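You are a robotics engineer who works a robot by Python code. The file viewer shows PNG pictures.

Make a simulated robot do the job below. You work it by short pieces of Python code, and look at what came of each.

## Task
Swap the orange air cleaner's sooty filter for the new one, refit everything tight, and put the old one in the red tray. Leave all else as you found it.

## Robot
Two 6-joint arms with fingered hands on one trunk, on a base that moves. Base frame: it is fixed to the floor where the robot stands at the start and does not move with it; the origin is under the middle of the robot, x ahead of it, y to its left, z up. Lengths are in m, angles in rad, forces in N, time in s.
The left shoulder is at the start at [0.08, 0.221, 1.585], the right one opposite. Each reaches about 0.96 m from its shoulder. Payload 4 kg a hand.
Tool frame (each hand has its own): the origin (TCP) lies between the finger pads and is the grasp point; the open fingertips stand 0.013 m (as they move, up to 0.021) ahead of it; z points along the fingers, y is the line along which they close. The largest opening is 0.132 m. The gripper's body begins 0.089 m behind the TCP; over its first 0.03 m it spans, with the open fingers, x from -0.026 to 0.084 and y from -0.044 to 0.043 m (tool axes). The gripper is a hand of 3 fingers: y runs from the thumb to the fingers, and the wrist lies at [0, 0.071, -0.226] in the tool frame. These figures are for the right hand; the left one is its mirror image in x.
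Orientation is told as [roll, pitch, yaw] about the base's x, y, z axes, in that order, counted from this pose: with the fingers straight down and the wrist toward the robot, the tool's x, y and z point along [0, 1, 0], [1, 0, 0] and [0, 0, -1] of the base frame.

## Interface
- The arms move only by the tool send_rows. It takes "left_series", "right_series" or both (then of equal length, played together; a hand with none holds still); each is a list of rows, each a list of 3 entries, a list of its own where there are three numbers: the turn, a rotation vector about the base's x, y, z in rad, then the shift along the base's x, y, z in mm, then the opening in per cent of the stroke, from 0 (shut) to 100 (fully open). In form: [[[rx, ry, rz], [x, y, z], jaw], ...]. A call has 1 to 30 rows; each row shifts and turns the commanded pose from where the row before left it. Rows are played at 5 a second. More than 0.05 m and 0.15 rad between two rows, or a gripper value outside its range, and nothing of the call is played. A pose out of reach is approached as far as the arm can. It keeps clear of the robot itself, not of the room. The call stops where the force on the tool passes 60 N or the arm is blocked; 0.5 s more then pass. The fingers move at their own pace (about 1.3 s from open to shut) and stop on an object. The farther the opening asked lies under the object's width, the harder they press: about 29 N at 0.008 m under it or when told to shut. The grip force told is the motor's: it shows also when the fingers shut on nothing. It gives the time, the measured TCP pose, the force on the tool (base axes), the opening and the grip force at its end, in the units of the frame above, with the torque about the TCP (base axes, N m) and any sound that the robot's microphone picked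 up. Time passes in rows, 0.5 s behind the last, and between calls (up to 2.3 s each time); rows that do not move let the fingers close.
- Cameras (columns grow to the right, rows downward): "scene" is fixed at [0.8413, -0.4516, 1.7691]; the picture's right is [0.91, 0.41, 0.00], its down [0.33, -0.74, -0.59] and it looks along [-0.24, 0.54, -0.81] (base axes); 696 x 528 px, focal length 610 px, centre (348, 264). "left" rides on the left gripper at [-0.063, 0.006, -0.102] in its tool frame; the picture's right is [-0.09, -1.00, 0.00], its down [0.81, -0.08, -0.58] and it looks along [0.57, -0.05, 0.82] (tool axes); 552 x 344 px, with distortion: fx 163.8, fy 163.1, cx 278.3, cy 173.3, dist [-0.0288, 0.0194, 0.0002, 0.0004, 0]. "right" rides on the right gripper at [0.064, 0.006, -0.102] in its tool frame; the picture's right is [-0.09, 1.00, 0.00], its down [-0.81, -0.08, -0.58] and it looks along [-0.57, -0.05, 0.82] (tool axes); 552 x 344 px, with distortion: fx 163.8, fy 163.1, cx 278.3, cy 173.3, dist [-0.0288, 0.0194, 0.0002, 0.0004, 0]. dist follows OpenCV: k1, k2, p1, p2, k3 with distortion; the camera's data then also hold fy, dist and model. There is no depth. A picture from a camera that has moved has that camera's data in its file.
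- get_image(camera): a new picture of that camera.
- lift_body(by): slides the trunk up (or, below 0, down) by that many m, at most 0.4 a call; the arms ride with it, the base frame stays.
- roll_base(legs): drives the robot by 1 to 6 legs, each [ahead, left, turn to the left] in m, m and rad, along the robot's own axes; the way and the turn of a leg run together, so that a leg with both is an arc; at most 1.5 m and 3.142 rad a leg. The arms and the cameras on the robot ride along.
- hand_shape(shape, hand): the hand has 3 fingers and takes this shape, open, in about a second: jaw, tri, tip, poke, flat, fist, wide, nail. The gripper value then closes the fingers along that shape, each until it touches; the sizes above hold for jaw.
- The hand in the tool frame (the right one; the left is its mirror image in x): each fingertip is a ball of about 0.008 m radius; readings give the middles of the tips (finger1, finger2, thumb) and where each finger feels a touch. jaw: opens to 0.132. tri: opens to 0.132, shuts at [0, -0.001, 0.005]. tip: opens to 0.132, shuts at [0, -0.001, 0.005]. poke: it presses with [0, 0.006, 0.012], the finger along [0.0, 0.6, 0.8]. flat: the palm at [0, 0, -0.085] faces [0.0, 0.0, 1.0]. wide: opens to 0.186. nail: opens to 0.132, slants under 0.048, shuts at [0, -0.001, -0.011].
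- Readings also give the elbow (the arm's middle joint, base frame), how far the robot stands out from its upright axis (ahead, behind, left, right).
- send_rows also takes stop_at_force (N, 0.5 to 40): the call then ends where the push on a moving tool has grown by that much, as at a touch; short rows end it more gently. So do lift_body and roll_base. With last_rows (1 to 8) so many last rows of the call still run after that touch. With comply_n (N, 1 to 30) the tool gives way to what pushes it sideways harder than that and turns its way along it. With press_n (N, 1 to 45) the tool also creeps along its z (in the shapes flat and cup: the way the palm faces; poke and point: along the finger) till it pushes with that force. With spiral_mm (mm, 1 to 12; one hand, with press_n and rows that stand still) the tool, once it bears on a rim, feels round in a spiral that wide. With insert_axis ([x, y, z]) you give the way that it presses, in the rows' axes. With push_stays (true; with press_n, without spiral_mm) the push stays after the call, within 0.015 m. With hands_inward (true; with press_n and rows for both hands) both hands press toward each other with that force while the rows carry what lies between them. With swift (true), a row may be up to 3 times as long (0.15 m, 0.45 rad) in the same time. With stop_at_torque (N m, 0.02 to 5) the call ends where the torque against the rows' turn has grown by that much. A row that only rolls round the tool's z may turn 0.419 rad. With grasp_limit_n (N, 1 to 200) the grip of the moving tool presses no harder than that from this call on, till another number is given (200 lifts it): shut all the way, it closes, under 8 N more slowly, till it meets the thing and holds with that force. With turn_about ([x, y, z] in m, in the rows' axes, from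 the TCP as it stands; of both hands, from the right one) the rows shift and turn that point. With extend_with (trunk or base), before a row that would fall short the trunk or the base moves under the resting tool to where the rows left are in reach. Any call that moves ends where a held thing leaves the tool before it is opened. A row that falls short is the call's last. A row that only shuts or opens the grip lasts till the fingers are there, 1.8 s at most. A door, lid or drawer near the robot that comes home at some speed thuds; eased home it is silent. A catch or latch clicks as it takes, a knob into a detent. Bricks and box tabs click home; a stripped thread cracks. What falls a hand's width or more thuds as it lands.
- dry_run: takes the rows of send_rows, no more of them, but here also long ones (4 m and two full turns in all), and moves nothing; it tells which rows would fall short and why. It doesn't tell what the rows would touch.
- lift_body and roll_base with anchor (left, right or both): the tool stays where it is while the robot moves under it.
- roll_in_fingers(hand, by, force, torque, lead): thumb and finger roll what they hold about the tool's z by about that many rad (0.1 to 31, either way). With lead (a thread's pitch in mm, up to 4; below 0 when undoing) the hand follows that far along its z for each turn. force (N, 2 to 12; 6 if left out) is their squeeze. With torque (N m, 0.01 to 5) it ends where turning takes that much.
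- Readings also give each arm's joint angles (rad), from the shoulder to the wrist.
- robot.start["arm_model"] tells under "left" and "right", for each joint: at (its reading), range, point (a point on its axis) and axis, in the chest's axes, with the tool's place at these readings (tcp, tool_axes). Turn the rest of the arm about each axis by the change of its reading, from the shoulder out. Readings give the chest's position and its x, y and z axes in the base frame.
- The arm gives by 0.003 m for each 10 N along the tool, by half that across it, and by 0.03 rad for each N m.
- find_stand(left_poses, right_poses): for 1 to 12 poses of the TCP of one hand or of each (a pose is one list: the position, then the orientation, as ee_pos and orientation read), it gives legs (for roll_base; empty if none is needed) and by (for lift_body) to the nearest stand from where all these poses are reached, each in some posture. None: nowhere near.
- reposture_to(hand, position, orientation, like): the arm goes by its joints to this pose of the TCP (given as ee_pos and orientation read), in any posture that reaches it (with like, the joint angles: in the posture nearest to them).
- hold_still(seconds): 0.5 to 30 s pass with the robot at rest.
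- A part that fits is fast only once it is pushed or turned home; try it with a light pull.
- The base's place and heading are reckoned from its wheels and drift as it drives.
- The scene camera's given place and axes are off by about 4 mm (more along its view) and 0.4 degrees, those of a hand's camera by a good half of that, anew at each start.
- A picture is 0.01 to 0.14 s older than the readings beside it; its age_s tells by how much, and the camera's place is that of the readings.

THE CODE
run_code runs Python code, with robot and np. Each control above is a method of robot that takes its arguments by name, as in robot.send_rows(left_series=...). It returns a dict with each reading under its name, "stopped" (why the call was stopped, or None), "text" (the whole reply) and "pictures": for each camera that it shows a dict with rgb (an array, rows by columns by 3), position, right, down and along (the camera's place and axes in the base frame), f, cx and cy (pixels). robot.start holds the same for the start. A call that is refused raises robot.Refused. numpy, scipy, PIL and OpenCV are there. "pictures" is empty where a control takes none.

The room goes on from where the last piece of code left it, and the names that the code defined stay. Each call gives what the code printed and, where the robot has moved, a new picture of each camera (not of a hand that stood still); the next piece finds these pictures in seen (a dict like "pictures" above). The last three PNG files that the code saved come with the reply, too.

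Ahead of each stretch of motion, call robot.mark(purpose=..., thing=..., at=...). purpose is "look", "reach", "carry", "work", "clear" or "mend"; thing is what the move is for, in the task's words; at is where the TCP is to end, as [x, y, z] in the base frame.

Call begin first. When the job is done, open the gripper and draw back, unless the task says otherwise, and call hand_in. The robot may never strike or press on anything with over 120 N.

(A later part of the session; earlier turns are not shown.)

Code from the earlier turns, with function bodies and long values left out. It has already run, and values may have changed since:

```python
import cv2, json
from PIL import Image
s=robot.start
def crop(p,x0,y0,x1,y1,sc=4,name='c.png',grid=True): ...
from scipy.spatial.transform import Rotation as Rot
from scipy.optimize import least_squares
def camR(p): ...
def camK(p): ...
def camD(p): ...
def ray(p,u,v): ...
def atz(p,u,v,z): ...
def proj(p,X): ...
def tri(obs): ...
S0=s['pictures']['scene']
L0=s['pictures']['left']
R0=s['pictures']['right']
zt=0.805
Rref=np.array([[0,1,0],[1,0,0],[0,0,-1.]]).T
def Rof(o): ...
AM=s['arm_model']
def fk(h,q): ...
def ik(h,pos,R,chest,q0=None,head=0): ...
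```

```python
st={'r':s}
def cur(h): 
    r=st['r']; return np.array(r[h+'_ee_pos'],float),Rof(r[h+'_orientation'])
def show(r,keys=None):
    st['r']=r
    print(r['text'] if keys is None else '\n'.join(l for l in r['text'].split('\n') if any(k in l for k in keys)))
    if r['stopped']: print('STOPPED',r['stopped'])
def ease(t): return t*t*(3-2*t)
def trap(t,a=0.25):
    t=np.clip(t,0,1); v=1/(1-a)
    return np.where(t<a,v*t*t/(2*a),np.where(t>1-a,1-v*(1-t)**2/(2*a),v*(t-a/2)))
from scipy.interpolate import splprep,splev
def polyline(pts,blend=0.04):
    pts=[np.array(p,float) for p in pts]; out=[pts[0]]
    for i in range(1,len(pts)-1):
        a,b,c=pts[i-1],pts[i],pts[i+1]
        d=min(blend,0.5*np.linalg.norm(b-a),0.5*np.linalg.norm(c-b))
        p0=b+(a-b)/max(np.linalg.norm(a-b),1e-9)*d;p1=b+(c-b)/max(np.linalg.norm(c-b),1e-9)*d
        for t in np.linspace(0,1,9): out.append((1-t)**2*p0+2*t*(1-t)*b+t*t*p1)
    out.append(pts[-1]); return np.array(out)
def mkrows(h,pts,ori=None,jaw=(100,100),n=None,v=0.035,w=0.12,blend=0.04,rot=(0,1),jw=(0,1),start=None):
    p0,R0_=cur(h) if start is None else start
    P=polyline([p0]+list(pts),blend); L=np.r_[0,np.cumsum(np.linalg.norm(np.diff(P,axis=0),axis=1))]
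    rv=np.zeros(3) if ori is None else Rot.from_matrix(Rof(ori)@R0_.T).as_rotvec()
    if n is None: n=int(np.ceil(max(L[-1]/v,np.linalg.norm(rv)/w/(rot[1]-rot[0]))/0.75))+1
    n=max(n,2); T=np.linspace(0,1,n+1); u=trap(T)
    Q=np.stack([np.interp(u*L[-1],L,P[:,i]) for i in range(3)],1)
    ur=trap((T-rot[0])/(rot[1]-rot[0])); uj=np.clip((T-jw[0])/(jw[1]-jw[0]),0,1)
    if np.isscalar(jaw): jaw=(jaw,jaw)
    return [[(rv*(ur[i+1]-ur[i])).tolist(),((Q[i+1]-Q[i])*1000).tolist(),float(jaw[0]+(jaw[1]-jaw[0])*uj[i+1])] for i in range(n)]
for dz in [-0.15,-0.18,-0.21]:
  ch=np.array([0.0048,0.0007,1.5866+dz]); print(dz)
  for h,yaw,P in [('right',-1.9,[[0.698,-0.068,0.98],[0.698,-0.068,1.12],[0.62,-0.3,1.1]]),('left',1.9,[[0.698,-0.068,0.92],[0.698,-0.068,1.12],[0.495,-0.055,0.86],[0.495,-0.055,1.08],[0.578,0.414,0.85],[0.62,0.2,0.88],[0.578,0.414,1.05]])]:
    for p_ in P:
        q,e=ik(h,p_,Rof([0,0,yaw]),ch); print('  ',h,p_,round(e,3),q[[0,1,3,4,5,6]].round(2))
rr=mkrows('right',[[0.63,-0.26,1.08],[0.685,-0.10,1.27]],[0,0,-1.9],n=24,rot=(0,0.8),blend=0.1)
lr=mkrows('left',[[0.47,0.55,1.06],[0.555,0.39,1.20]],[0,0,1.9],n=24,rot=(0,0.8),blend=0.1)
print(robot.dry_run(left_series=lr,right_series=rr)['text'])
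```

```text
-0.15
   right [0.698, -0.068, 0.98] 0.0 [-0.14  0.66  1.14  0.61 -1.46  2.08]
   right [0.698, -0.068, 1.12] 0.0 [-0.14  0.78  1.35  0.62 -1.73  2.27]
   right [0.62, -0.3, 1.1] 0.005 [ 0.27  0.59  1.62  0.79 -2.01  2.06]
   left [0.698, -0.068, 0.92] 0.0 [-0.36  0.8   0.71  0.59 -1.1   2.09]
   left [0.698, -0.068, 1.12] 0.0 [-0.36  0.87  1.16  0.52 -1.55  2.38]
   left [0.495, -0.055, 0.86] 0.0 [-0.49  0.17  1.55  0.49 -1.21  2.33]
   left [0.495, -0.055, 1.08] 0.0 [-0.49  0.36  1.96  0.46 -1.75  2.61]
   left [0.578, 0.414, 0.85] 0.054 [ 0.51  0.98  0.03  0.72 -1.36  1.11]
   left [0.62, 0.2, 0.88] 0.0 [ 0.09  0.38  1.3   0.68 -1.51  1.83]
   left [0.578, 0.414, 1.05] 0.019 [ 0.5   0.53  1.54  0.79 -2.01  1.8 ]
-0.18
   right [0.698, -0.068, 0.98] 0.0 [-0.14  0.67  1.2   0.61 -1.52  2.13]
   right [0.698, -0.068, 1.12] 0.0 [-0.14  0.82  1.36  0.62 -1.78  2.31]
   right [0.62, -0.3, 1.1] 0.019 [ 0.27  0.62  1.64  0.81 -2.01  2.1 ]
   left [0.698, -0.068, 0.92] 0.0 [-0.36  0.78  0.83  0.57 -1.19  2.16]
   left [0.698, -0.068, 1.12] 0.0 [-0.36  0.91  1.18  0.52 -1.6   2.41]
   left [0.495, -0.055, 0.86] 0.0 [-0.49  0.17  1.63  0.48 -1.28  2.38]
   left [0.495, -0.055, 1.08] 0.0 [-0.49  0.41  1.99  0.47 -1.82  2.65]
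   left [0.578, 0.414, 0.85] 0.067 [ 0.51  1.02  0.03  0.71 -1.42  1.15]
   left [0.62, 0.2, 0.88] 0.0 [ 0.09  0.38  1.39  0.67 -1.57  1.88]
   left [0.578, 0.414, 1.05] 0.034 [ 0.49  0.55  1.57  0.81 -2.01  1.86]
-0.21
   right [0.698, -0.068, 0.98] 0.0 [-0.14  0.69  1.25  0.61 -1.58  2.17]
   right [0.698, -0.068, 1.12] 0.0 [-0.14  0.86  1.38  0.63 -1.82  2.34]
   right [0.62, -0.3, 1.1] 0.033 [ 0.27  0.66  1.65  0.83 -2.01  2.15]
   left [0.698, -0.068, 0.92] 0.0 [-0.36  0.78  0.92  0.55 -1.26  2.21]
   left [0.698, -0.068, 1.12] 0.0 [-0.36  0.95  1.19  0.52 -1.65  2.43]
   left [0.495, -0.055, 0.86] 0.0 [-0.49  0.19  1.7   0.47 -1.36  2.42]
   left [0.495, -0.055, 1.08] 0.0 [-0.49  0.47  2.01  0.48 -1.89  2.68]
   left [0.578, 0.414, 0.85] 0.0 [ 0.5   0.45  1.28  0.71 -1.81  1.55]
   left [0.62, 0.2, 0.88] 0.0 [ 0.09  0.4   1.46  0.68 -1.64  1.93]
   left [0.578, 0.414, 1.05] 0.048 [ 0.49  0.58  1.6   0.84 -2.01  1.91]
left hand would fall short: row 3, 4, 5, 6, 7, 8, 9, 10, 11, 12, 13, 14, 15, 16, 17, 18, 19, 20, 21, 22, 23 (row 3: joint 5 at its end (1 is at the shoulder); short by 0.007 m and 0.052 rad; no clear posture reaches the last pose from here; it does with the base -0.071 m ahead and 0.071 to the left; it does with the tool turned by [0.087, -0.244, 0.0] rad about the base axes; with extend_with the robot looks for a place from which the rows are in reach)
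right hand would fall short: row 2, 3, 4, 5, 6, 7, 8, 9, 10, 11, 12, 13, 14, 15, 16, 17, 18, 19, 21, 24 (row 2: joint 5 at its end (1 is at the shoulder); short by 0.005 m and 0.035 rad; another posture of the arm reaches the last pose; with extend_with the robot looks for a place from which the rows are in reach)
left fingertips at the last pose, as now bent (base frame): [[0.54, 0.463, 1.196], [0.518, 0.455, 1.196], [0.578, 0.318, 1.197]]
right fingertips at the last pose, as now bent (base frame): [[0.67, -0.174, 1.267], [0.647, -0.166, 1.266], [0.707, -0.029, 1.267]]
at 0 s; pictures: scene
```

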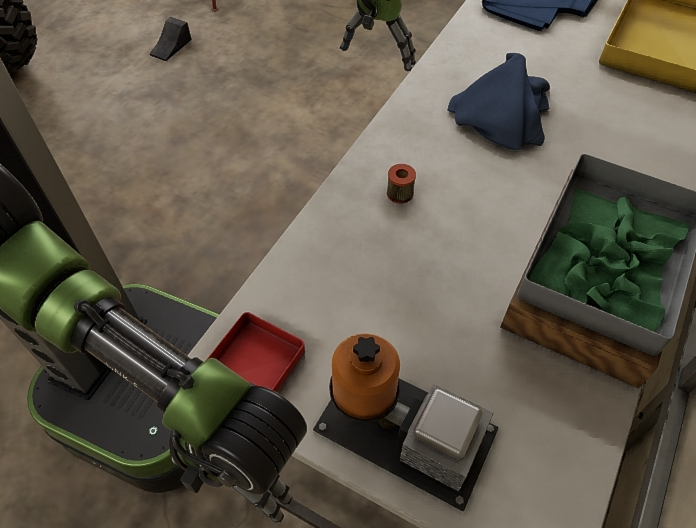

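```python
def simpath(h,rows,chest=None,q0=None,start=None):
    r=st['r']; p,R=cur(h) if start is None else start
    chest=np.array(r['chest position']) if chest is None else chest
    q=np.array(r[h+'_joint angles']) if q0 is None else q0
    for i,(rv,d,j) in enumerate(rows):
        p=p+np.array(d)/1000;R=Rot.from_rotvec(rv).as_matrix()@R
        q,e=ik(h,p,R,chest,q); print(i+1,p.round(3),round(e,3),q[[0,1,3,4,5,6]].round(2))
rr=mkrows('right',[[0.66,-0.27,0.985],[0.68,-0.22,1.10],[0.69,-0.09,1.23]],[0,0,-1.95],n=28,rot=(0,0.65),blend=0.06)
lr=mkrows('left',[[0.52,0.50,0.975],[0.59,0.37,1.0],[0.60,0.31,1.17]],[0,0,2.1],n=28,rot=(0,0.7),blend=0.08)
print(max(np.linalg.norm(x[0]) for x in rr),max(np.linalg.norm(x[0]) for x in lr))
print(robot.dry_run(left_series=lr,right_series=rr)['text'])
simpath('right',rr); simpath('left',lr)
```

```text
0.1428572546125814 0.14299320701175858
left hand would fall short: row 4, 5, 6, 7, 8, 9, 10, 11, 12, 13, 15, 16, 17, 18, 19, 20, 21, 22, 23, 24, 25, 26, 27 (row 4: joint 5 at its end (1 is at the shoulder); short by 0.01 m and 0.087 rad; another posture of the arm reaches the last pose; with extend_with the robot looks for a place from which the rows are in reach)
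right hand would fall short: row 5, 6 (row 5: the arm is stretched; short by 0.012 m and 0.14 rad; another posture of the arm reaches the last pose; with extend_with the robot looks for a place from which the rows are in reach)
left fingertips at the last pose, as now bent (base frame): [[0.571, 0.379, 1.166], [0.55, 0.367, 1.166], [0.636, 0.245, 1.167]]
right fingertips at the last pose, as now bent (base frame): [[0.671, -0.164, 1.227], [0.649, -0.155, 1.227], [0.715, -0.021, 1.227]]
1 [ 0.611 -0.303  0.986] 0.0 [ 0.14  0.78  0.48 -0.09 -1.97 -0.13]
2 [ 0.614 -0.301  0.986] 0.0 [ 0.14  0.82  0.42 -0.05 -1.94 -0.08]
3 [ 0.619 -0.297  0.986] 0.0 [ 0.14  0.92  0.21 -0.   -1.83  0.  ]
4 [ 0.626 -0.293  0.986] 0.004 [ 0.14  0.92  0.21  0.07 -1.83  0.1 ]
5 [ 0.635 -0.286  0.985] 0.009 [ 0.15  0.93  0.21  0.16 -1.81  0.23]
6 [ 0.646 -0.279  0.987] 0.013 [ 0.15  0.93  0.21  0.25 -1.78  0.36]
7 [ 0.657 -0.269  0.994] 0.013 [ 0.15  0.94  0.21  0.34 -1.75  0.49]
8 [ 0.664 -0.261  1.007] 0.008 [ 0.14  0.96  0.21  0.42 -1.73  0.62]
9 [ 0.667 -0.254  1.023] 0.0 [ 0.14  1.05  0.05  0.49 -1.62  0.71]
10 [ 0.669 -0.247  1.038] 0.01 [ 0.14  1.08  0.03  0.55 -1.58  0.83]
11 [ 0.672 -0.24   1.054] 0.02 [ 0.14  1.1   0.03  0.61 -1.55  0.96]
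12 [ 0.674 -0.232  1.069] 0.031 [ 0.13  1.11  0.03  0.66 -1.5   1.09]
13 [ 0.677 -0.224  1.084] 0.043 [ 0.12  1.13  0.03  0.7  -1.45  1.22]
14 [ 0.679 -0.214  1.099] 0.054 [ 0.11  1.15  0.03  0.72 -1.39  1.35]
15 [ 0.68  -0.204  1.112] 0.064 [ 0.09  1.17  0.03  0.73 -1.33  1.47]
16 [ 0.682 -0.193  1.126] 0.073 [ 0.07  1.18  0.03  0.73 -1.29  1.57]
17 [ 0.683 -0.181  1.138] 0.079 [ 0.05  1.2   0.03  0.72 -1.27  1.65]
18 [ 0.684 -0.169  1.151] 0.083 [ 0.03  1.22  0.03  0.71 -1.27  1.7 ]
19 [ 0.685 -0.157  1.163] 0.085 [ 0.01  1.24  0.03  0.7  -1.27  1.73]
20 [ 0.686 -0.145  1.175] 0.087 [-0.01  1.26  0.03  0.7  -1.28  1.77]
21 [ 0.687 -0.133  1.187] 0.089 [-0.03  1.28  0.03  0.69 -1.28  1.8 ]
22 [ 0.688 -0.121  1.199] 0.09 [-0.05  1.3   0.03  0.68 -1.29  1.83]
23 [ 0.688 -0.112  1.208] 0.091 [-0.07  1.31  0.03  0.67 -1.29  1.85]
24 [ 0.689 -0.104  1.216] 0.092 [-0.08  1.33  0.03  0.67 -1.29  1.87]
25 [ 0.689 -0.098  1.222] 0.092 [-0.09  1.34  0.03  0.66 -1.29  1.89]
26 [ 0.69  -0.093  1.227] 0.092 [-0.1   1.34  0.03  0.66 -1.29  1.9 ]
27 [ 0.69  -0.091  1.229] 0.092 [-0.11  1.35  0.03  0.66 -1.29  1.91]
28 [ 0.69 -0.09  1.23] 0.092 [-0.11  1.35  0.03  0.66 -1.3   1.91]
1 [0.444 0.592 0.985] 0.0 [ 0.71  0.59  0.84 -0.46 -1.96 -0.76]
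2 [0.447 0.589 0.985] 0.0 [ 0.71  0.59  0.82 -0.44 -1.97 -0.71]
3 [0.451 0.583 0.984] 0.0 [ 0.7   0.61  0.8  -0.39 -1.99 -0.63]
4 [0.458 0.575 0.983] 0.002 [ 0.69  0.63  0.74 -0.32 -2.01 -0.51]
5 [0.466 0.565 0.982] 0.005 [ 0.69  0.67  0.66 -0.23 -2.01 -0.35]
6 [0.477 0.552 0.981] 0.006 [ 0.67  0.7   0.61 -0.12 -2.01 -0.18]
7 [0.489 0.537 0.979] 0.005 [ 0.66  0.71  0.59 -0.01 -2.01 -0.01]
8 [0.502 0.521 0.978] 0.004 [ 0.64  0.7   0.61  0.11 -2.01  0.16]
9 [0.514 0.504 0.979] 0.002 [ 0.62  0.67  0.67  0.22 -2.01  0.34]
10 [0.525 0.487 0.98 ] 0.0 [ 0.6   0.63  0.75  0.33 -2.    0.52]
11 [0.536 0.469 0.982] 0.0 [ 0.58  0.6   0.81  0.43 -1.97  0.69]
12 [0.546 0.451 0.984] 0.0 [ 0.56  0.56  0.88  0.52 -1.92  0.87]
13 [0.556 0.433 0.988] 0.0 [ 0.53  0.52  0.96  0.59 -1.87  1.04]
14 [0.565 0.415 0.993] 0.0 [ 0.51  0.48  1.04  0.64 -1.8   1.2 ]
15 [0.574 0.398 1.001] 0.0 [ 0.48  0.44  1.12  0.68 -1.73  1.37]
16 [0.581 0.382 1.013] 0.0 [ 0.45  0.41  1.2   0.7  -1.68  1.52]
17 [0.587 0.369 1.027] 0.0 [ 0.42  0.39  1.28  0.7  -1.64  1.65]
18 [0.591 0.357 1.044] 0.0 [ 0.4   0.38  1.35  0.7  -1.63  1.75]
19 [0.593 0.348 1.062] 0.0 [ 0.38  0.37  1.41  0.69 -1.64  1.82]
20 [0.595 0.341 1.082] 0.0 [ 0.36  0.37  1.47  0.69 -1.67  1.87]
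21 [0.596 0.334 1.101] 0.0 [ 0.35  0.38  1.51  0.69 -1.71  1.92]
22 [0.597 0.328 1.12 ] 0.0 [ 0.34  0.39  1.56  0.69 -1.74  1.96]
23 [0.598 0.322 1.135] 0.0 [ 0.33  0.4   1.59  0.7  -1.76  1.99]
24 [0.599 0.318 1.148] 0.0 [ 0.32  0.41  1.61  0.7  -1.78  2.02]
25 [0.599 0.314 1.157] 0.0 [ 0.31  0.41  1.63  0.7  -1.8   2.04]
26 [0.6   0.312 1.164] 0.0 [ 0.31  0.42  1.64  0.7  -1.81  2.06]
27 [0.6   0.31  1.169] 0.0 [ 0.3   0.42  1.65  0.7  -1.82  2.07]
28 [0.6  0.31 1.17] 0.0 [ 0.3   0.43  1.65  0.7  -1.82  2.07]
at 0 s; pictures: scene
```

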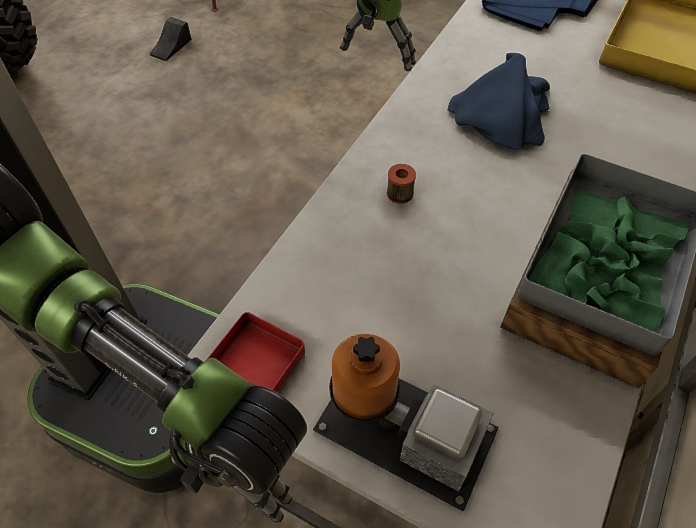

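```python
def chestT():
    r=st['r']; A=np.array(r['chest axes']).T; u,_,vt=np.linalg.svd(A); return np.array(r['chest position']),u@vt
def jrows(h,pos,ori,qg,n,jaw=(100,100),verbose=False,bump=None):
    c,C=chestT(); q0=np.array(st['r'][h+'_joint angles'])
    q1,e=ik(h,C.T@(np.array(pos)-c),C.T@Rof(ori),np.zeros(3),qg); print(h,q1.round(2),round(e,4))
    p0,R0_=cur(h); pf,Rf,_=fk(h,q0); dp=p0-(c+C@pf); dR=Rot.from_matrix(R0_@(C@Rf).T).as_rotvec()
    rows=[];pp,Rp=p0,R0_
    for i,t in enumerate(trap(np.linspace(0,1,n+1))[1:]):
        q=q0+(q1-q0)*t
        if bump is not None: q=q+np.array(bump)*np.sin(np.pi*t)
        p,R,_=fk(h,q); p=c+C@p+dp*(1-t); R=Rot.from_rotvec(dR*(1-t)).as_matrix()@C@R
        rows.append([Rot.from_matrix(R@Rp.T).as_rotvec().tolist(),((p-pp)*1000).tolist(),jaw[0]+(jaw[1]-jaw[0])*t]); pp,Rp=p,R
        if verbose and i%2: print(i+1,p.round(3),Rot.from_matrix(R@Rref.T).as_euler('xyz').round(2))
    print('max',max(np.linalg.norm(x[0]) for x in rows),max(np.linalg.norm(x[1]) for x in rows))
    return rows
rr=jrows('right',[0.69,-0.085,1.235],[0,0,-1.9],[-0.14,0.7,0,1.2,0.6,-1.6,2.1],22,verbose=True)
lr=jrows('left',[0.585,0.34,1.17],[0,0,2.0],[0.3,0.43,0,1.65,0.7,-1.8,2.07],22,verbose=True)
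print(robot.dry_run(left_series=lr,right_series=rr)['text'])
```

```text
right [-0.12  0.71  0.    1.36  0.62 -1.7   2.22] 0.0
2 [ 0.617 -0.302  0.99 ] [-0.02 -0.02 -0.04]
4 [ 0.639 -0.299  1.002] [-0.07 -0.1  -0.15]
6 [ 0.67  -0.29   1.025] [-0.11 -0.22 -0.35]
8 [ 0.695 -0.277  1.055] [-0.09 -0.33 -0.59]
10 [ 0.711 -0.257  1.086] [-0.03 -0.39 -0.86]
12 [ 0.718 -0.231  1.117] [ 0.04 -0.39 -1.13]
14 [ 0.718 -0.199  1.147] [ 0.1  -0.32 -1.38]
16 [ 0.712 -0.16   1.179] [ 0.11 -0.22 -1.6 ]
18 [ 0.702 -0.12   1.209] [ 0.07 -0.1  -1.77]
20 [ 0.693 -0.094  1.228] [ 0.02 -0.02 -1.87]
22 [ 0.69  -0.085  1.235] [-0.  -0.  -1.9]
max 0.13205018551854886 27.072344303260177
left [ 0.37  0.44  0.    1.64  0.75 -1.92  1.95] 0.0
2 [0.452 0.594 0.987] [ 0.03 -0.03  0.04]
4 [0.478 0.593 0.995] [ 0.09 -0.12  0.16]
6 [0.516 0.589 1.013] [ 0.14 -0.27  0.38]
8 [0.549 0.577 1.036] [ 0.12 -0.4   0.64]
10 [0.572 0.556 1.06 ] [ 0.04 -0.47  0.94]
12 [0.587 0.525 1.082] [-0.07 -0.46  1.24]
14 [0.595 0.485 1.104] [-0.14 -0.37  1.51]
16 [0.597 0.436 1.127] [-0.14 -0.24  1.73]
18 [0.593 0.385 1.149] [-0.09 -0.11  1.89]
20 [0.587 0.351 1.164] [-0.02 -0.03  1.97]
22 [0.585 0.34  1.17 ] [-0.  0.  2.]
max 0.14785722453682243 29.60610727779358
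every row is in reach
left fingertips at the last pose, as now bent (base frame): [[0.563, 0.412, 1.166], [0.542, 0.402, 1.166], [0.615, 0.271, 1.167]]
right fingertips at the last pose, as now bent (base frame): [[0.675, -0.159, 1.232], [0.653, -0.151, 1.232], [0.712, -0.014, 1.232]]
at 0 s; pictures: scene
```

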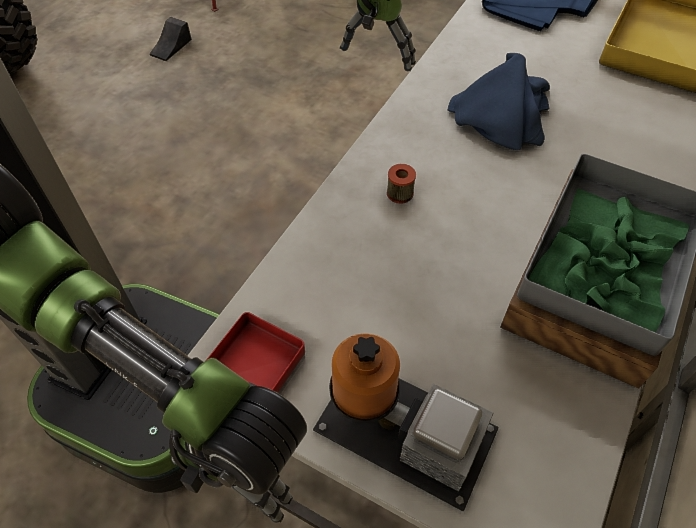

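```python
robot.mark(purpose='reach',thing="air cleaner's knob",at=[0.69,-0.085,1.085])
r=robot.send_rows(left_series=lr,right_series=rr); show(r)
P1=r['pictures']; print(P1.keys())
```

```text
time_s: 5.7
left_ee_pos: [0.5843, 0.3396, 1.1717]
left_orientation: [-0.001, 0.003, 2.0]
left_wrist_force: [0.3, -0.9, -0.3]
left_moment: [-0.01, -0.01, -0.02]
left_finger_gap: 0.132
left_grip_force: 0.0
left_shape: jaw
left_fingertips: [[-0.0118, 0.0739, 0.0055], [0.0123, 0.0735, 0.0051], [0.0001, -0.0741, 0.0046]]
left_joint angles: [0.37, 0.422, 0.0, 1.677, 0.756, -1.929, 1.969]
left_elbow: [0.2586, 0.2864, 1.2587]
right_ee_pos: [0.6875, -0.0858, 1.237]
right_orientation: [-0.002, -0.003, -1.9]
right_wrist_force: [0.0, -0.1, -0.4]
right_moment: [0.0, 0.02, 0.02]
right_finger_gap: 0.1317
right_grip_force: 0.0
right_shape: jaw
right_fingertips: [[0.0115, 0.0737, 0.0047], [-0.0122, 0.0746, 0.0048], [-0.0002, -0.0755, 0.0041]]
right_joint angles: [-0.117, 0.7, 0.0, 1.407, 0.625, -1.726, 2.238]
right_elbow: [0.3473, -0.1883, 1.3227]
left joints allow a turn about the tool's z of: [0.0, -1.222]
right joints allow a turn about the tool's z of: [0.873, -0.524]
trunk travel left (down, up): [-0.838, 0.002]
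robot x, y, heading: [-0.0002, 0.0012, 0.0]
stands out: [0.773, 0.29, 0.462, 0.299]
chest position: [0.005, 0.0005, 1.5866]
chest axes: [[1.0, 0.0, -0.0033], [0.0, 1.0, -0.0006], [0.0033, 0.0006, 1.0]]
dict_keys([])
at 6 s; pictures: scene, right, left
```

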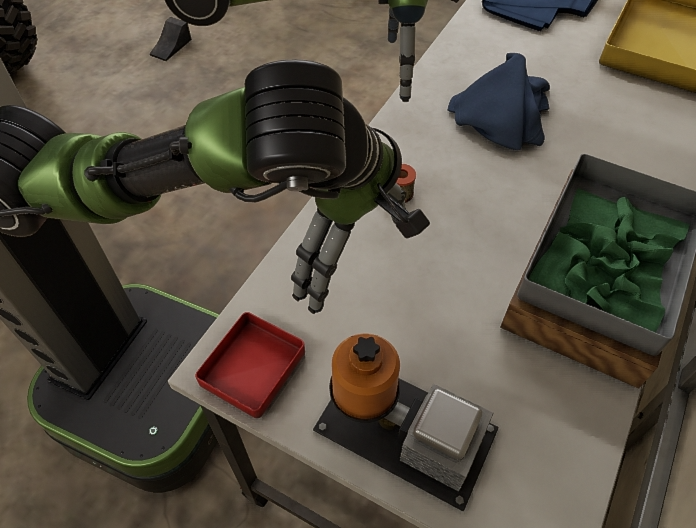

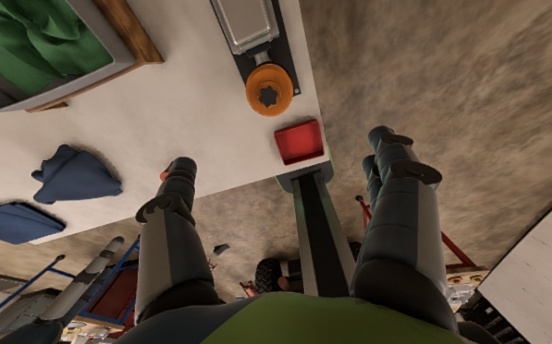

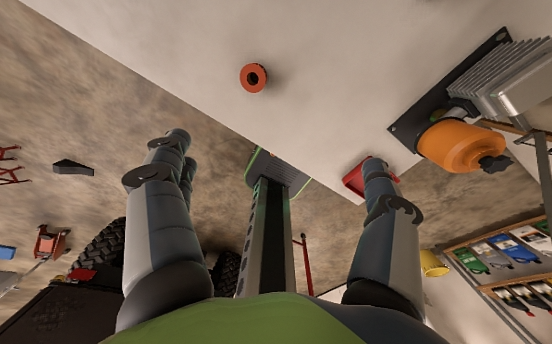

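```python
P1=dict(seen)
crop(P1['right'],230,40,330,170,8,'a.png')
crop(P1['left'],380,70,530,190,7,'b.png')
crop(P1['left'],225,50,285,110,12,'c.png')
print(tri([(S0,366,347.5),(P1['right'],268.5,96)]))
```

```text
(array([ 0.70195253, -0.07332907,  1.02663737]), [array([1.1, 0.4]), array([0.5, 0.8])])
at 6 s; pictures: a.png, b.png, c.png
```

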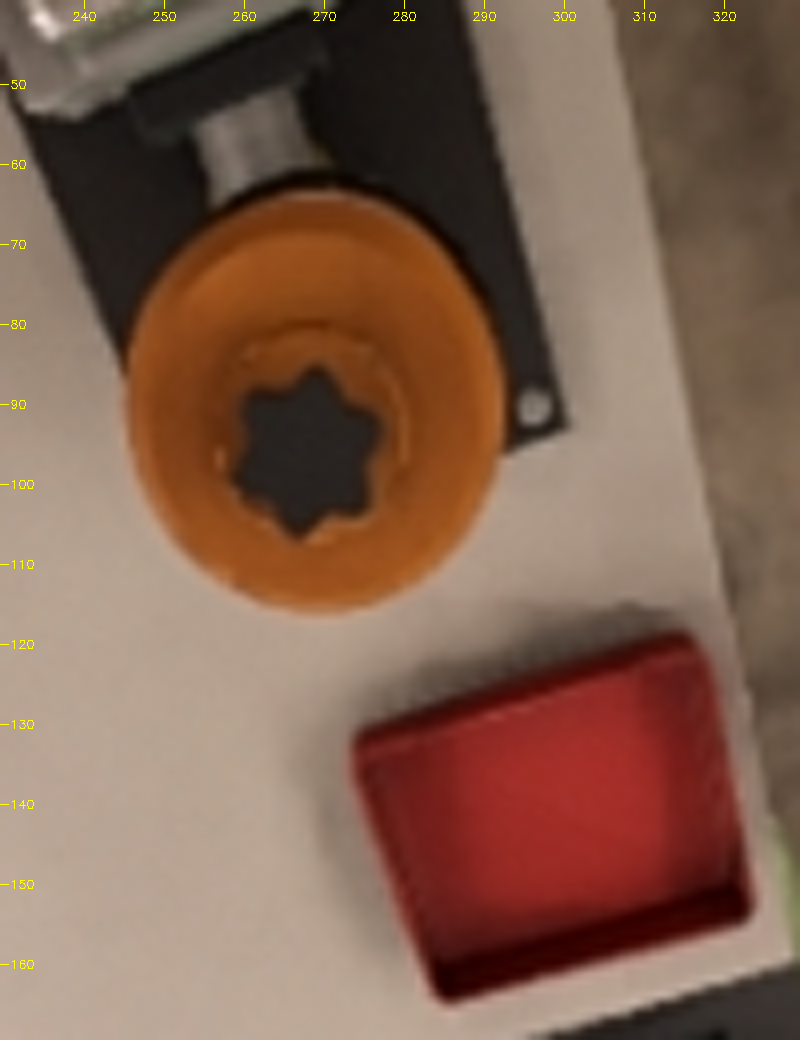

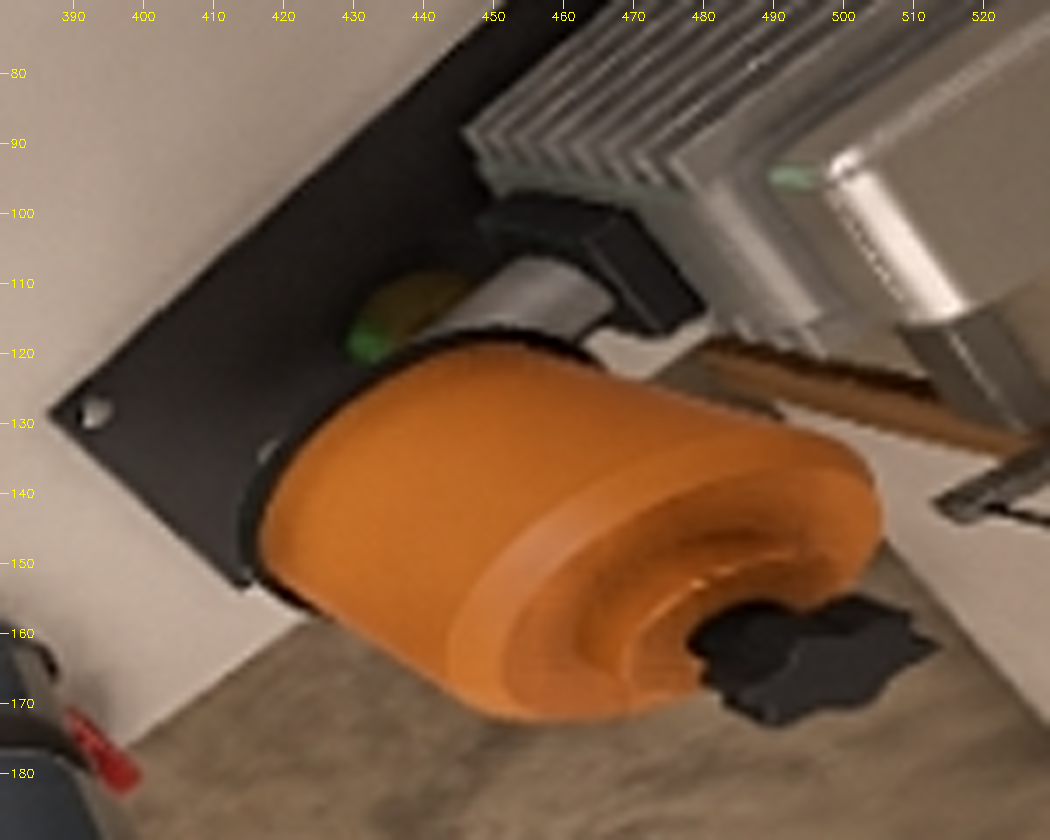

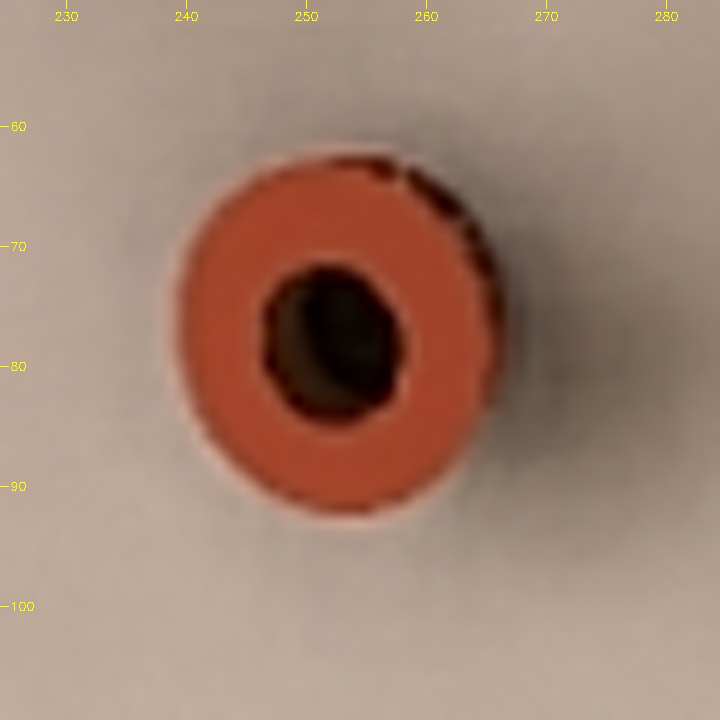

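```python
print(tri([(S0,366,347.5),(P1['right'],267.9,96),(P1['left'],499.5,165)]))
print('filter',tri([(S0,401.5,173.2),(P1['left'],252.2,78.2)]))
print('bolt',tri([(S0,322,426),(P1['right'],296.3,90.2)]))
r=robot.lift_body(by=-0.15); show(r)
```

```text
(array([ 0.70036762, -0.06847988,  1.01286944]), [array([1.2, 1.9]), array([-0.6,  1.4]), array([0.1, 0.6])])
filter (array([0.58200305, 0.40243982, 0.87545403]), [array([0.3, 0.1]), array([-0.1,  0.3])])
bolt (array([ 0.65413181, -0.12850263,  0.81929586]), [array([1.3, 0.6]), array([0.4, 0.8])])
time_s: 8.2
left_ee_pos: [0.5831, 0.3391, 1.0223]
left_orientation: [-0.001, 0.003, 2.0]
left_wrist_force: [0.3, -0.5, 0.3]
left_moment: [0.03, -0.01, 0.01]
left_finger_gap: 0.132
left_grip_force: 0.1
left_shape: jaw
left_fingertips: [[-0.0118, 0.0739, 0.0055], [0.0123, 0.0735, 0.0051], [0.0001, -0.0741, 0.0046]]
left_joint angles: [0.37, 0.424, 0.0, 1.677, 0.757, -1.93, 1.97]
left_elbow: [0.2575, 0.2873, 1.1084]
right_ee_pos: [0.6863, -0.0853, 1.0887]
right_orientation: [-0.002, -0.003, -1.9]
right_wrist_force: [-0.5, -0.1, -0.4]
right_moment: [-0.02, 0.02, 0.01]
right_finger_gap: 0.1317
right_grip_force: 0.0
right_shape: jaw
right_fingertips: [[0.0115, 0.0737, 0.0047], [-0.0122, 0.0746, 0.0048], [-0.0002, -0.0755, 0.0041]]
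right_joint angles: [-0.117, 0.7, 0.0, 1.408, 0.625, -1.726, 2.239]
right_elbow: [0.3471, -0.1874, 1.1732]
trunk travel left (down, up): [-0.688, 0.152]
robot x, y, heading: [-0.0002, 0.0012, 0.0]
stands out: [0.772, 0.29, 0.462, 0.299]
chest position: [0.0044, 0.0012, 1.4345]
chest axes: [[1.0, 0.0, -0.0031], [0.0, 1.0, -0.0006], [0.0031, 0.0006, 1.0]]
at 8 s; pictures: scene, right, left
```

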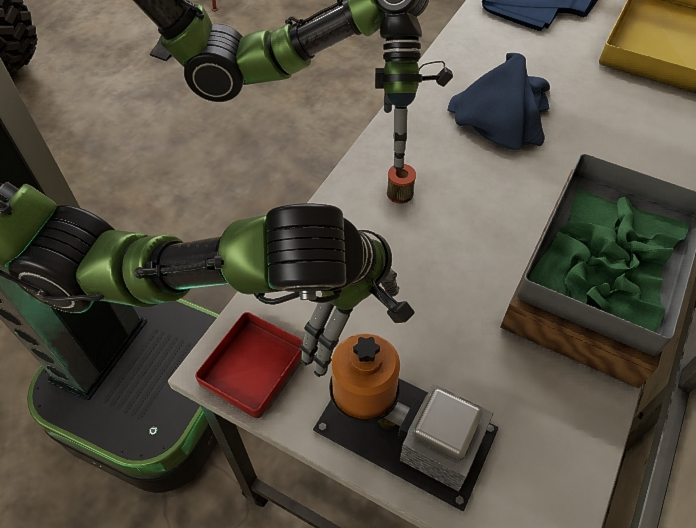

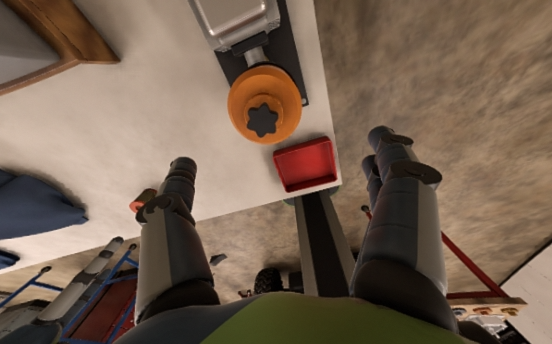

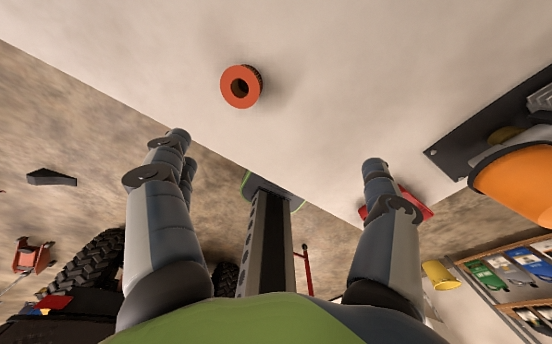

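```python
P2=dict(seen)
crop(P2['right'],222,55,312,150,11,'a.png')
crop(P2['left'],210,55,275,120,12,'b.png')
crop(P2['scene'],340,325,395,380,16,'c.png')
```

```text
at 8 s; pictures: a.png, b.png, c.png
```

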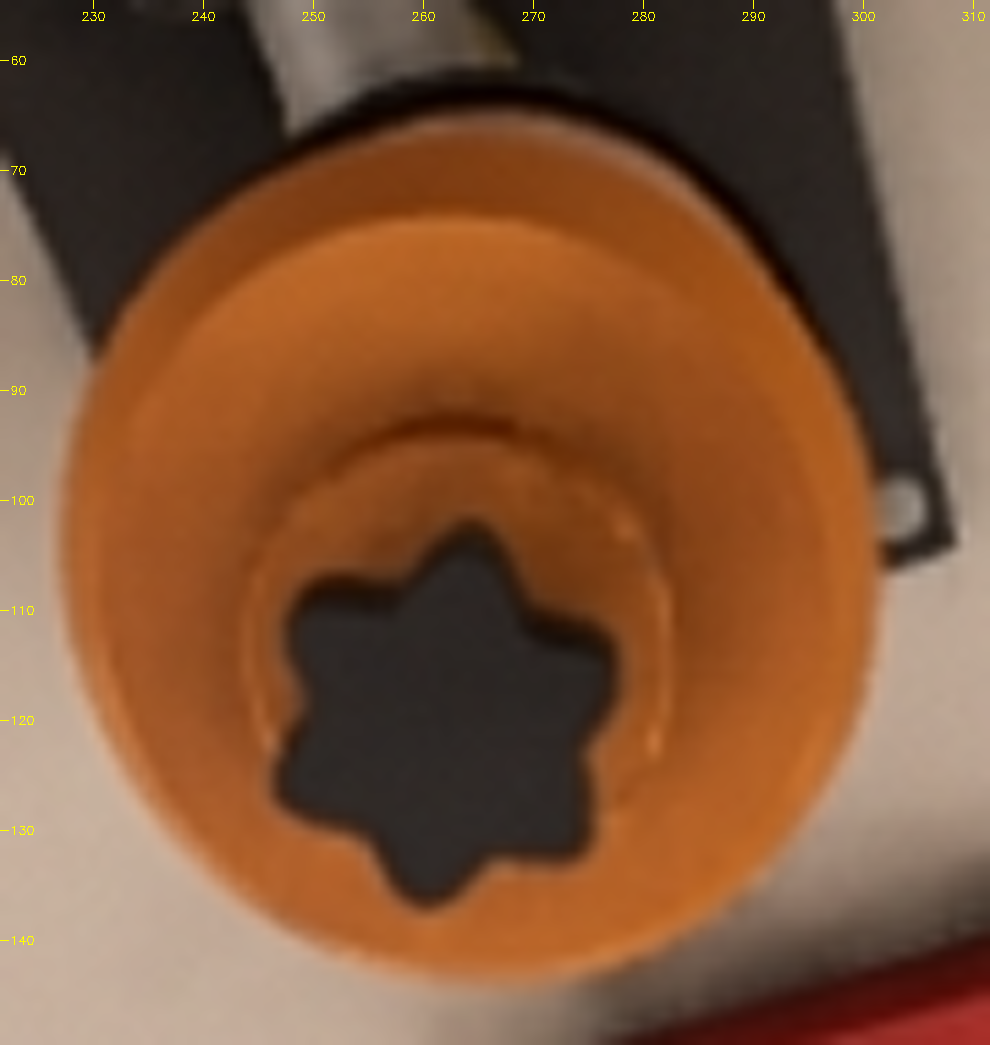

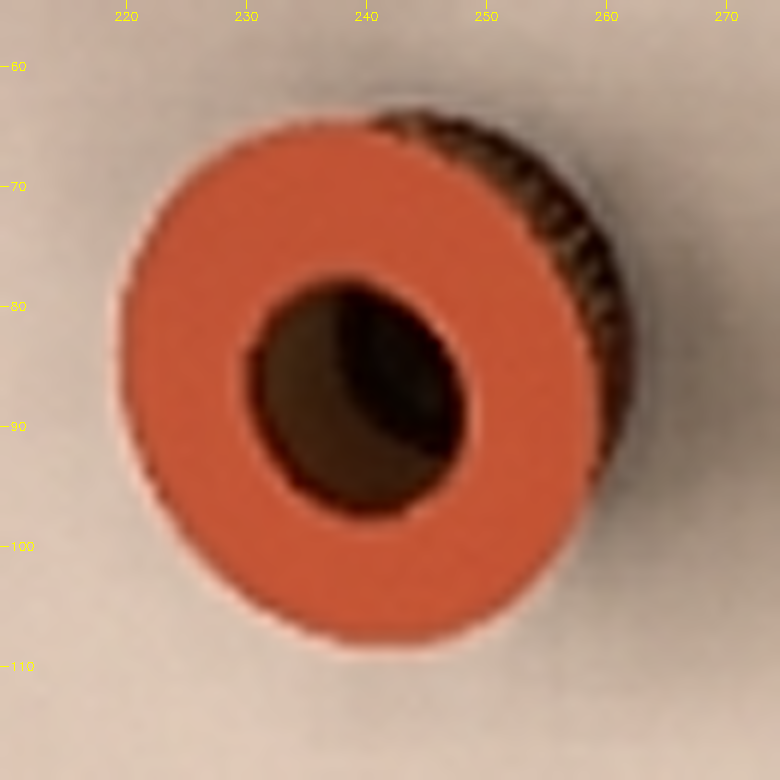

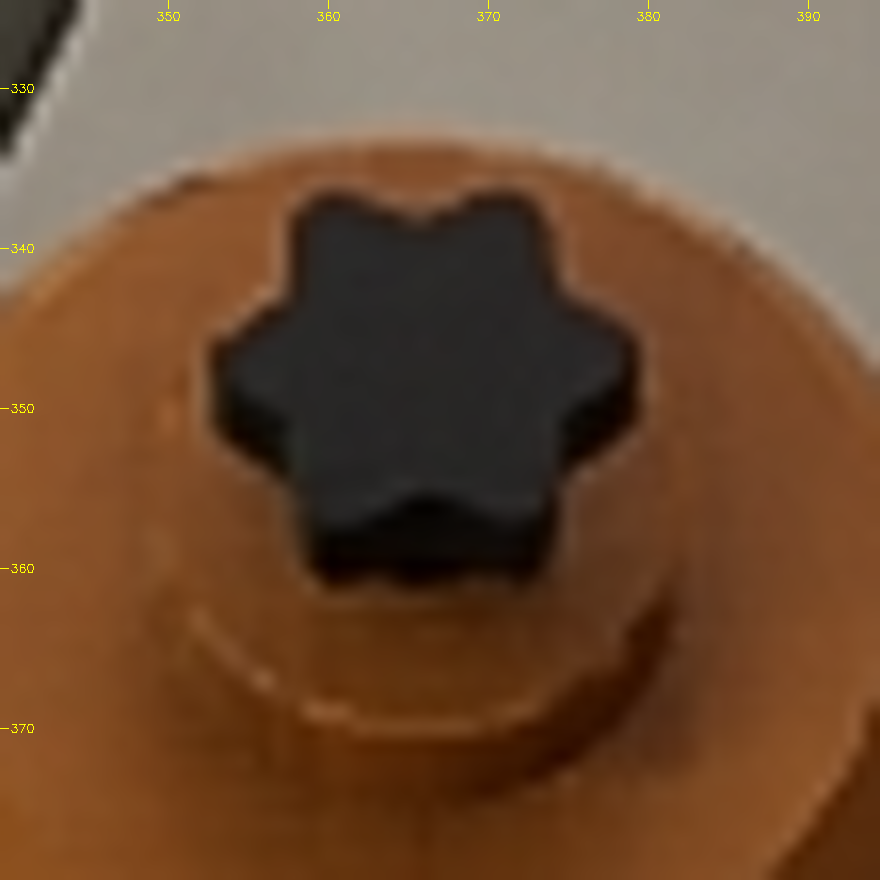

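```python
def adj(p,x):
    q=dict(p); R=camR(p); R2=R@Rot.from_rotvec(x[3:6]).as_matrix()
    q['position']=np.array(p['position'])+R@x[:3]; q['right'],q['down'],q['along']=R2.T; return q
OBS=[ # name, cam, pic, u, v, sigma
('knob','scene',S0,366,346.8,.4),('knob','right',P1['right'],267.9,96,.4),('knob','left',P1['left'],499.5,165,1.),('knob','right',P2['right'],262,120.9,.4),
('filt','scene',S0,401.5,173.2,.3),('filt','left',P1['left'],252.2,78.2,.3),('filt','left',P2['left'],239.2,87.7,.3),
('b1','scene',S0,322,426,.5),('b1','right',P1['right'],296.3,90.2,.4),('b1','right',P2['right'],303,100.7,.5),
('p1','scene',S0,313,429,.7),('p1','right',P1['right'],300.6,93,.5),('p1','right',P2['right'],308.5,104,.5),
('b4','left',P1['left'],393.3,128.5,.6),('b4','left',P2['left'],434,152.5,.8),
]
def BA(OBS):
    names=sorted(set(o[0] for o in OBS)); cams=['scene','right','left']
    X0=[tri([(o[2],o[3],o[4]) for o in OBS if o[0]==n])[0] for n in names]
    sig=np.r_[[.004,.004,.006,.005,.005,.005],[.002,.002,.003,.003,.003,.003]*2]
    def f(x):
        res=list(x[:18]/sig)
        for n,c,p,u,v,sg in OBS:
            i=cams.index(c);j=names.index(n)
            res+=list((proj(adj(p,x[6*i:6*i+6]),x[18+3*j:21+3*j])[0]-[u,v])/sg)
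        return np.array(res)
    r=least_squares(f,np.r_[np.zeros(18),np.ravel(X0)],x_scale=1e-3)
    cov=np.linalg.inv(r.jac.T@r.jac)
    for j,n in enumerate(names): print(n,r.x[18+3*j:21+3*j].round(4),np.sqrt(np.diag(cov))[18+3*j:21+3*j].round(4))
    print('cost',r.cost, r.x[:18].reshape(3,6).round(4))
    return {c:r.x[6*i:6*i+6] for i,c in enumerate(cams)},{n:r.x[18+3*j:21+3*j] for j,n in enumerate(names)}
CAL,PT=BA(OBS)
K=PT['knob']; pr=adj(P2['right'],CAL['right'])
for u,v in [(264.3,103.3),(277.5,114.5),(274.3,132.5),(260.3,137),(246.6,127.2),(248.8,109.5)]:
    d=atz(pr,u,v,K[2])-K; print(np.hypot(d[0],d[1]).round(4),np.degrees(np.arctan2(d[1],d[0])).round(0))
def circ(c,rad,z,n=90): 
    a=np.linspace(0,2*np.pi,n); return np.stack([c[0]+rad*np.cos(a),c[1]+rad*np.sin(a),np.full(n,z)],1)
def overlay(p,box,sc,curves,name):
    x0,y0,x1,y1=box; im=cv2.resize(p['rgb'][y0:y1,x0:x1],None,fx=sc,fy=sc,interpolation=cv2.INTER_CUBIC).copy()
    cols=[(0,255,0),(0,255,255),(255,0,255),(255,255,0),(255,255,255),(80,80,255)]
    for i,c in enumerate(curves):
        for u,v in proj(p,c): cv2.circle(im,(int((u-x0+.5)*sc),int((v-y0+.5)*sc)),1,cols[i%6],-1)
    Image.fromarray(im).save(name)
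cv_=[circ(K,0.019,K[2]),circ(K,0.019,K[2]-0.009),circ(K,0.0235,K[2]-0.022),circ(K,0.044,K[2]-0.034),circ(K,0.049,K[2]-0.044),circ(K,0.054,K[2]-0.125)]
overlay(adj(S0,CAL['scene']),(320,325,410,430),9,cv_,'a.png')
overlay(adj(P1['left'],CAL['left']),(400,100,525,185),8,cv_,'b.png')
overlay(pr,(222,55,312,150),9,cv_,'c.png')
```

```text
b1 [ 0.6519 -0.1305  0.8049] [0.0022 0.0022 0.0056]
b4 [ 0.6622 -0.0029  0.8102] [0.0024 0.0085 0.0083]
filt [0.5809 0.403  0.8651] [0.0023 0.0025 0.0056]
knob [ 0.7    -0.0712  1.0109] [0.0017 0.0018 0.0029]
p1 [ 0.6394 -0.1399  0.8012] [0.0024 0.0022 0.006 ]
cost 4.888127601831487 [[ 0.0012  0.0038 -0.002  -0.0027 -0.0016 -0.0011]
 [-0.0007  0.0012  0.0004  0.0001  0.0032  0.002 ]
 [ 0.0003  0.      0.0004 -0.0004 -0.0008  0.0009]]
0.0188 -36.0
0.0187 -93.0
0.0191 -158.0
0.0189 148.0
0.0186 88.0
0.0177 22.0
at 8 s; pictures: a.png, b.png, c.png
```

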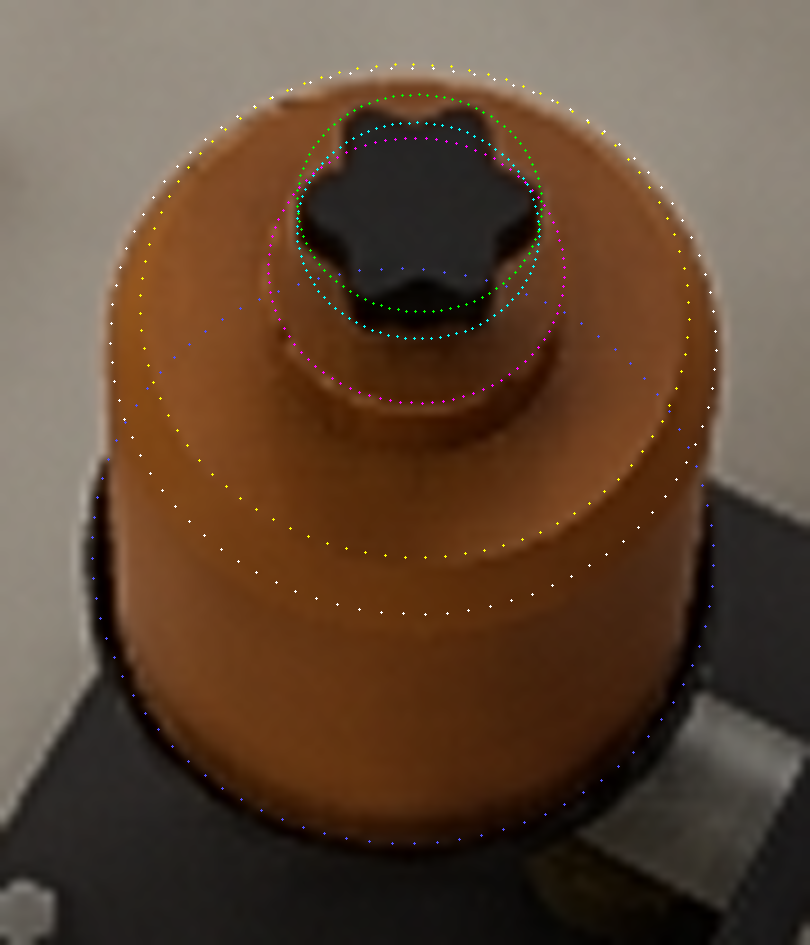

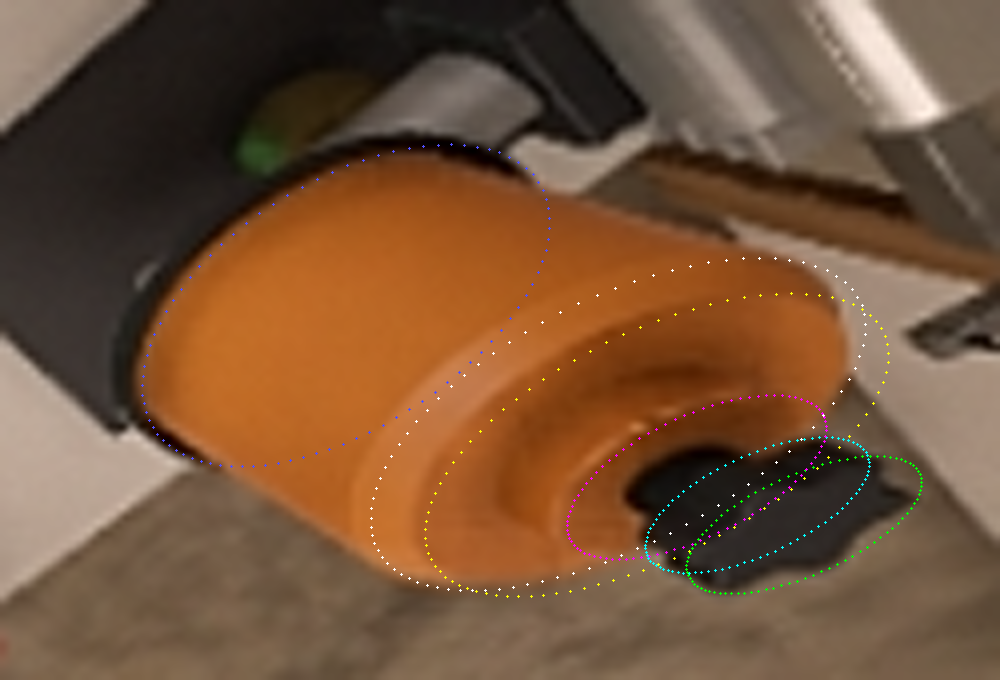

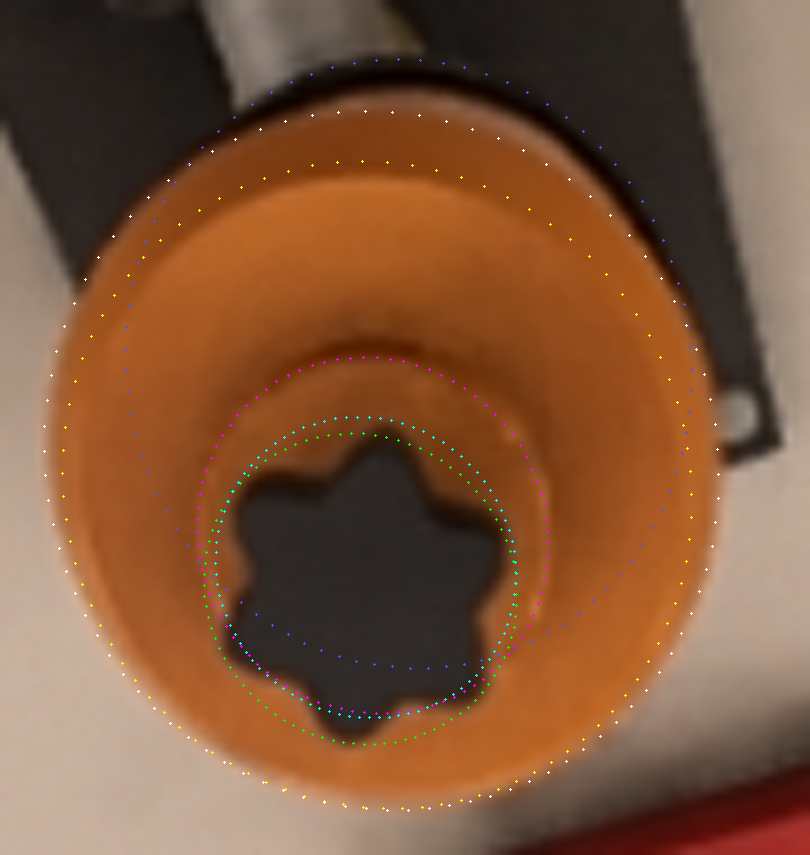

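```python
robot.mark(purpose='reach',thing="air cleaner's knob",at=[0.700,-0.0712,1.012])
r=robot.hand_shape(shape='tip',hand='right'); show(r,['right_'])
rows=mkrows('right',[[0.700,-0.0712,1.06],[0.700,-0.0712,1.038]],[0,0,-2.16],jaw=(100,45),n=8,jw=(0,0.8))
print(robot.dry_run(right_series=rows)['text'])
r=robot.send_rows(right_series=rows); show(r,['right','time'])
```

```text
right_ee_pos: [0.687, -0.0864, 1.0869]
right_orientation: [-0.002, -0.003, -1.9]
right_wrist_force: [-1.3, 0.3, -0.6]
right_moment: [-0.01, -0.02, -0.01]
right_finger_gap: 0.1317
right_grip_force: 0.0
right_shape: tip
right_fingertips: [[0.0115, 0.0737, 0.0047], [-0.0122, 0.0746, 0.0048], [-0.0002, -0.0755, 0.0041]]
right_joint angles: [-0.117, 0.7, 0.0, 1.407, 0.625, -1.726, 2.238]
right_elbow: [0.3471, -0.1874, 1.1732]
every row is in reach
right fingertips at the last pose, as now bent (base frame): [[0.669, -0.138, 1.033], [0.649, -0.125, 1.033], [0.741, -0.007, 1.034]]
time_s: 11.9
right_ee_pos: [0.6994, -0.0696, 1.0383]
right_orientation: [-0.003, 0.0, -2.157]
right_wrist_force: [-0.2, -0.3, -0.2]
right_moment: [0.01, 0.0, -0.01]
right_finger_gap: 0.0588
right_grip_force: 0.1
right_shape: tip
right_fingertips: [[0.0118, 0.0375, 0.0063], [-0.0123, 0.0381, 0.0063], [0.0001, -0.038, 0.0036]]
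right_joint angles: [-0.157, 0.649, 0.0, 1.347, 0.496, -1.489, 2.403]
right_elbow: [0.3343, -0.1809, 1.1604]
right joints allow a turn about the tool's z of: [0.524, -1.047]
at 12 s; pictures: scene, right
```

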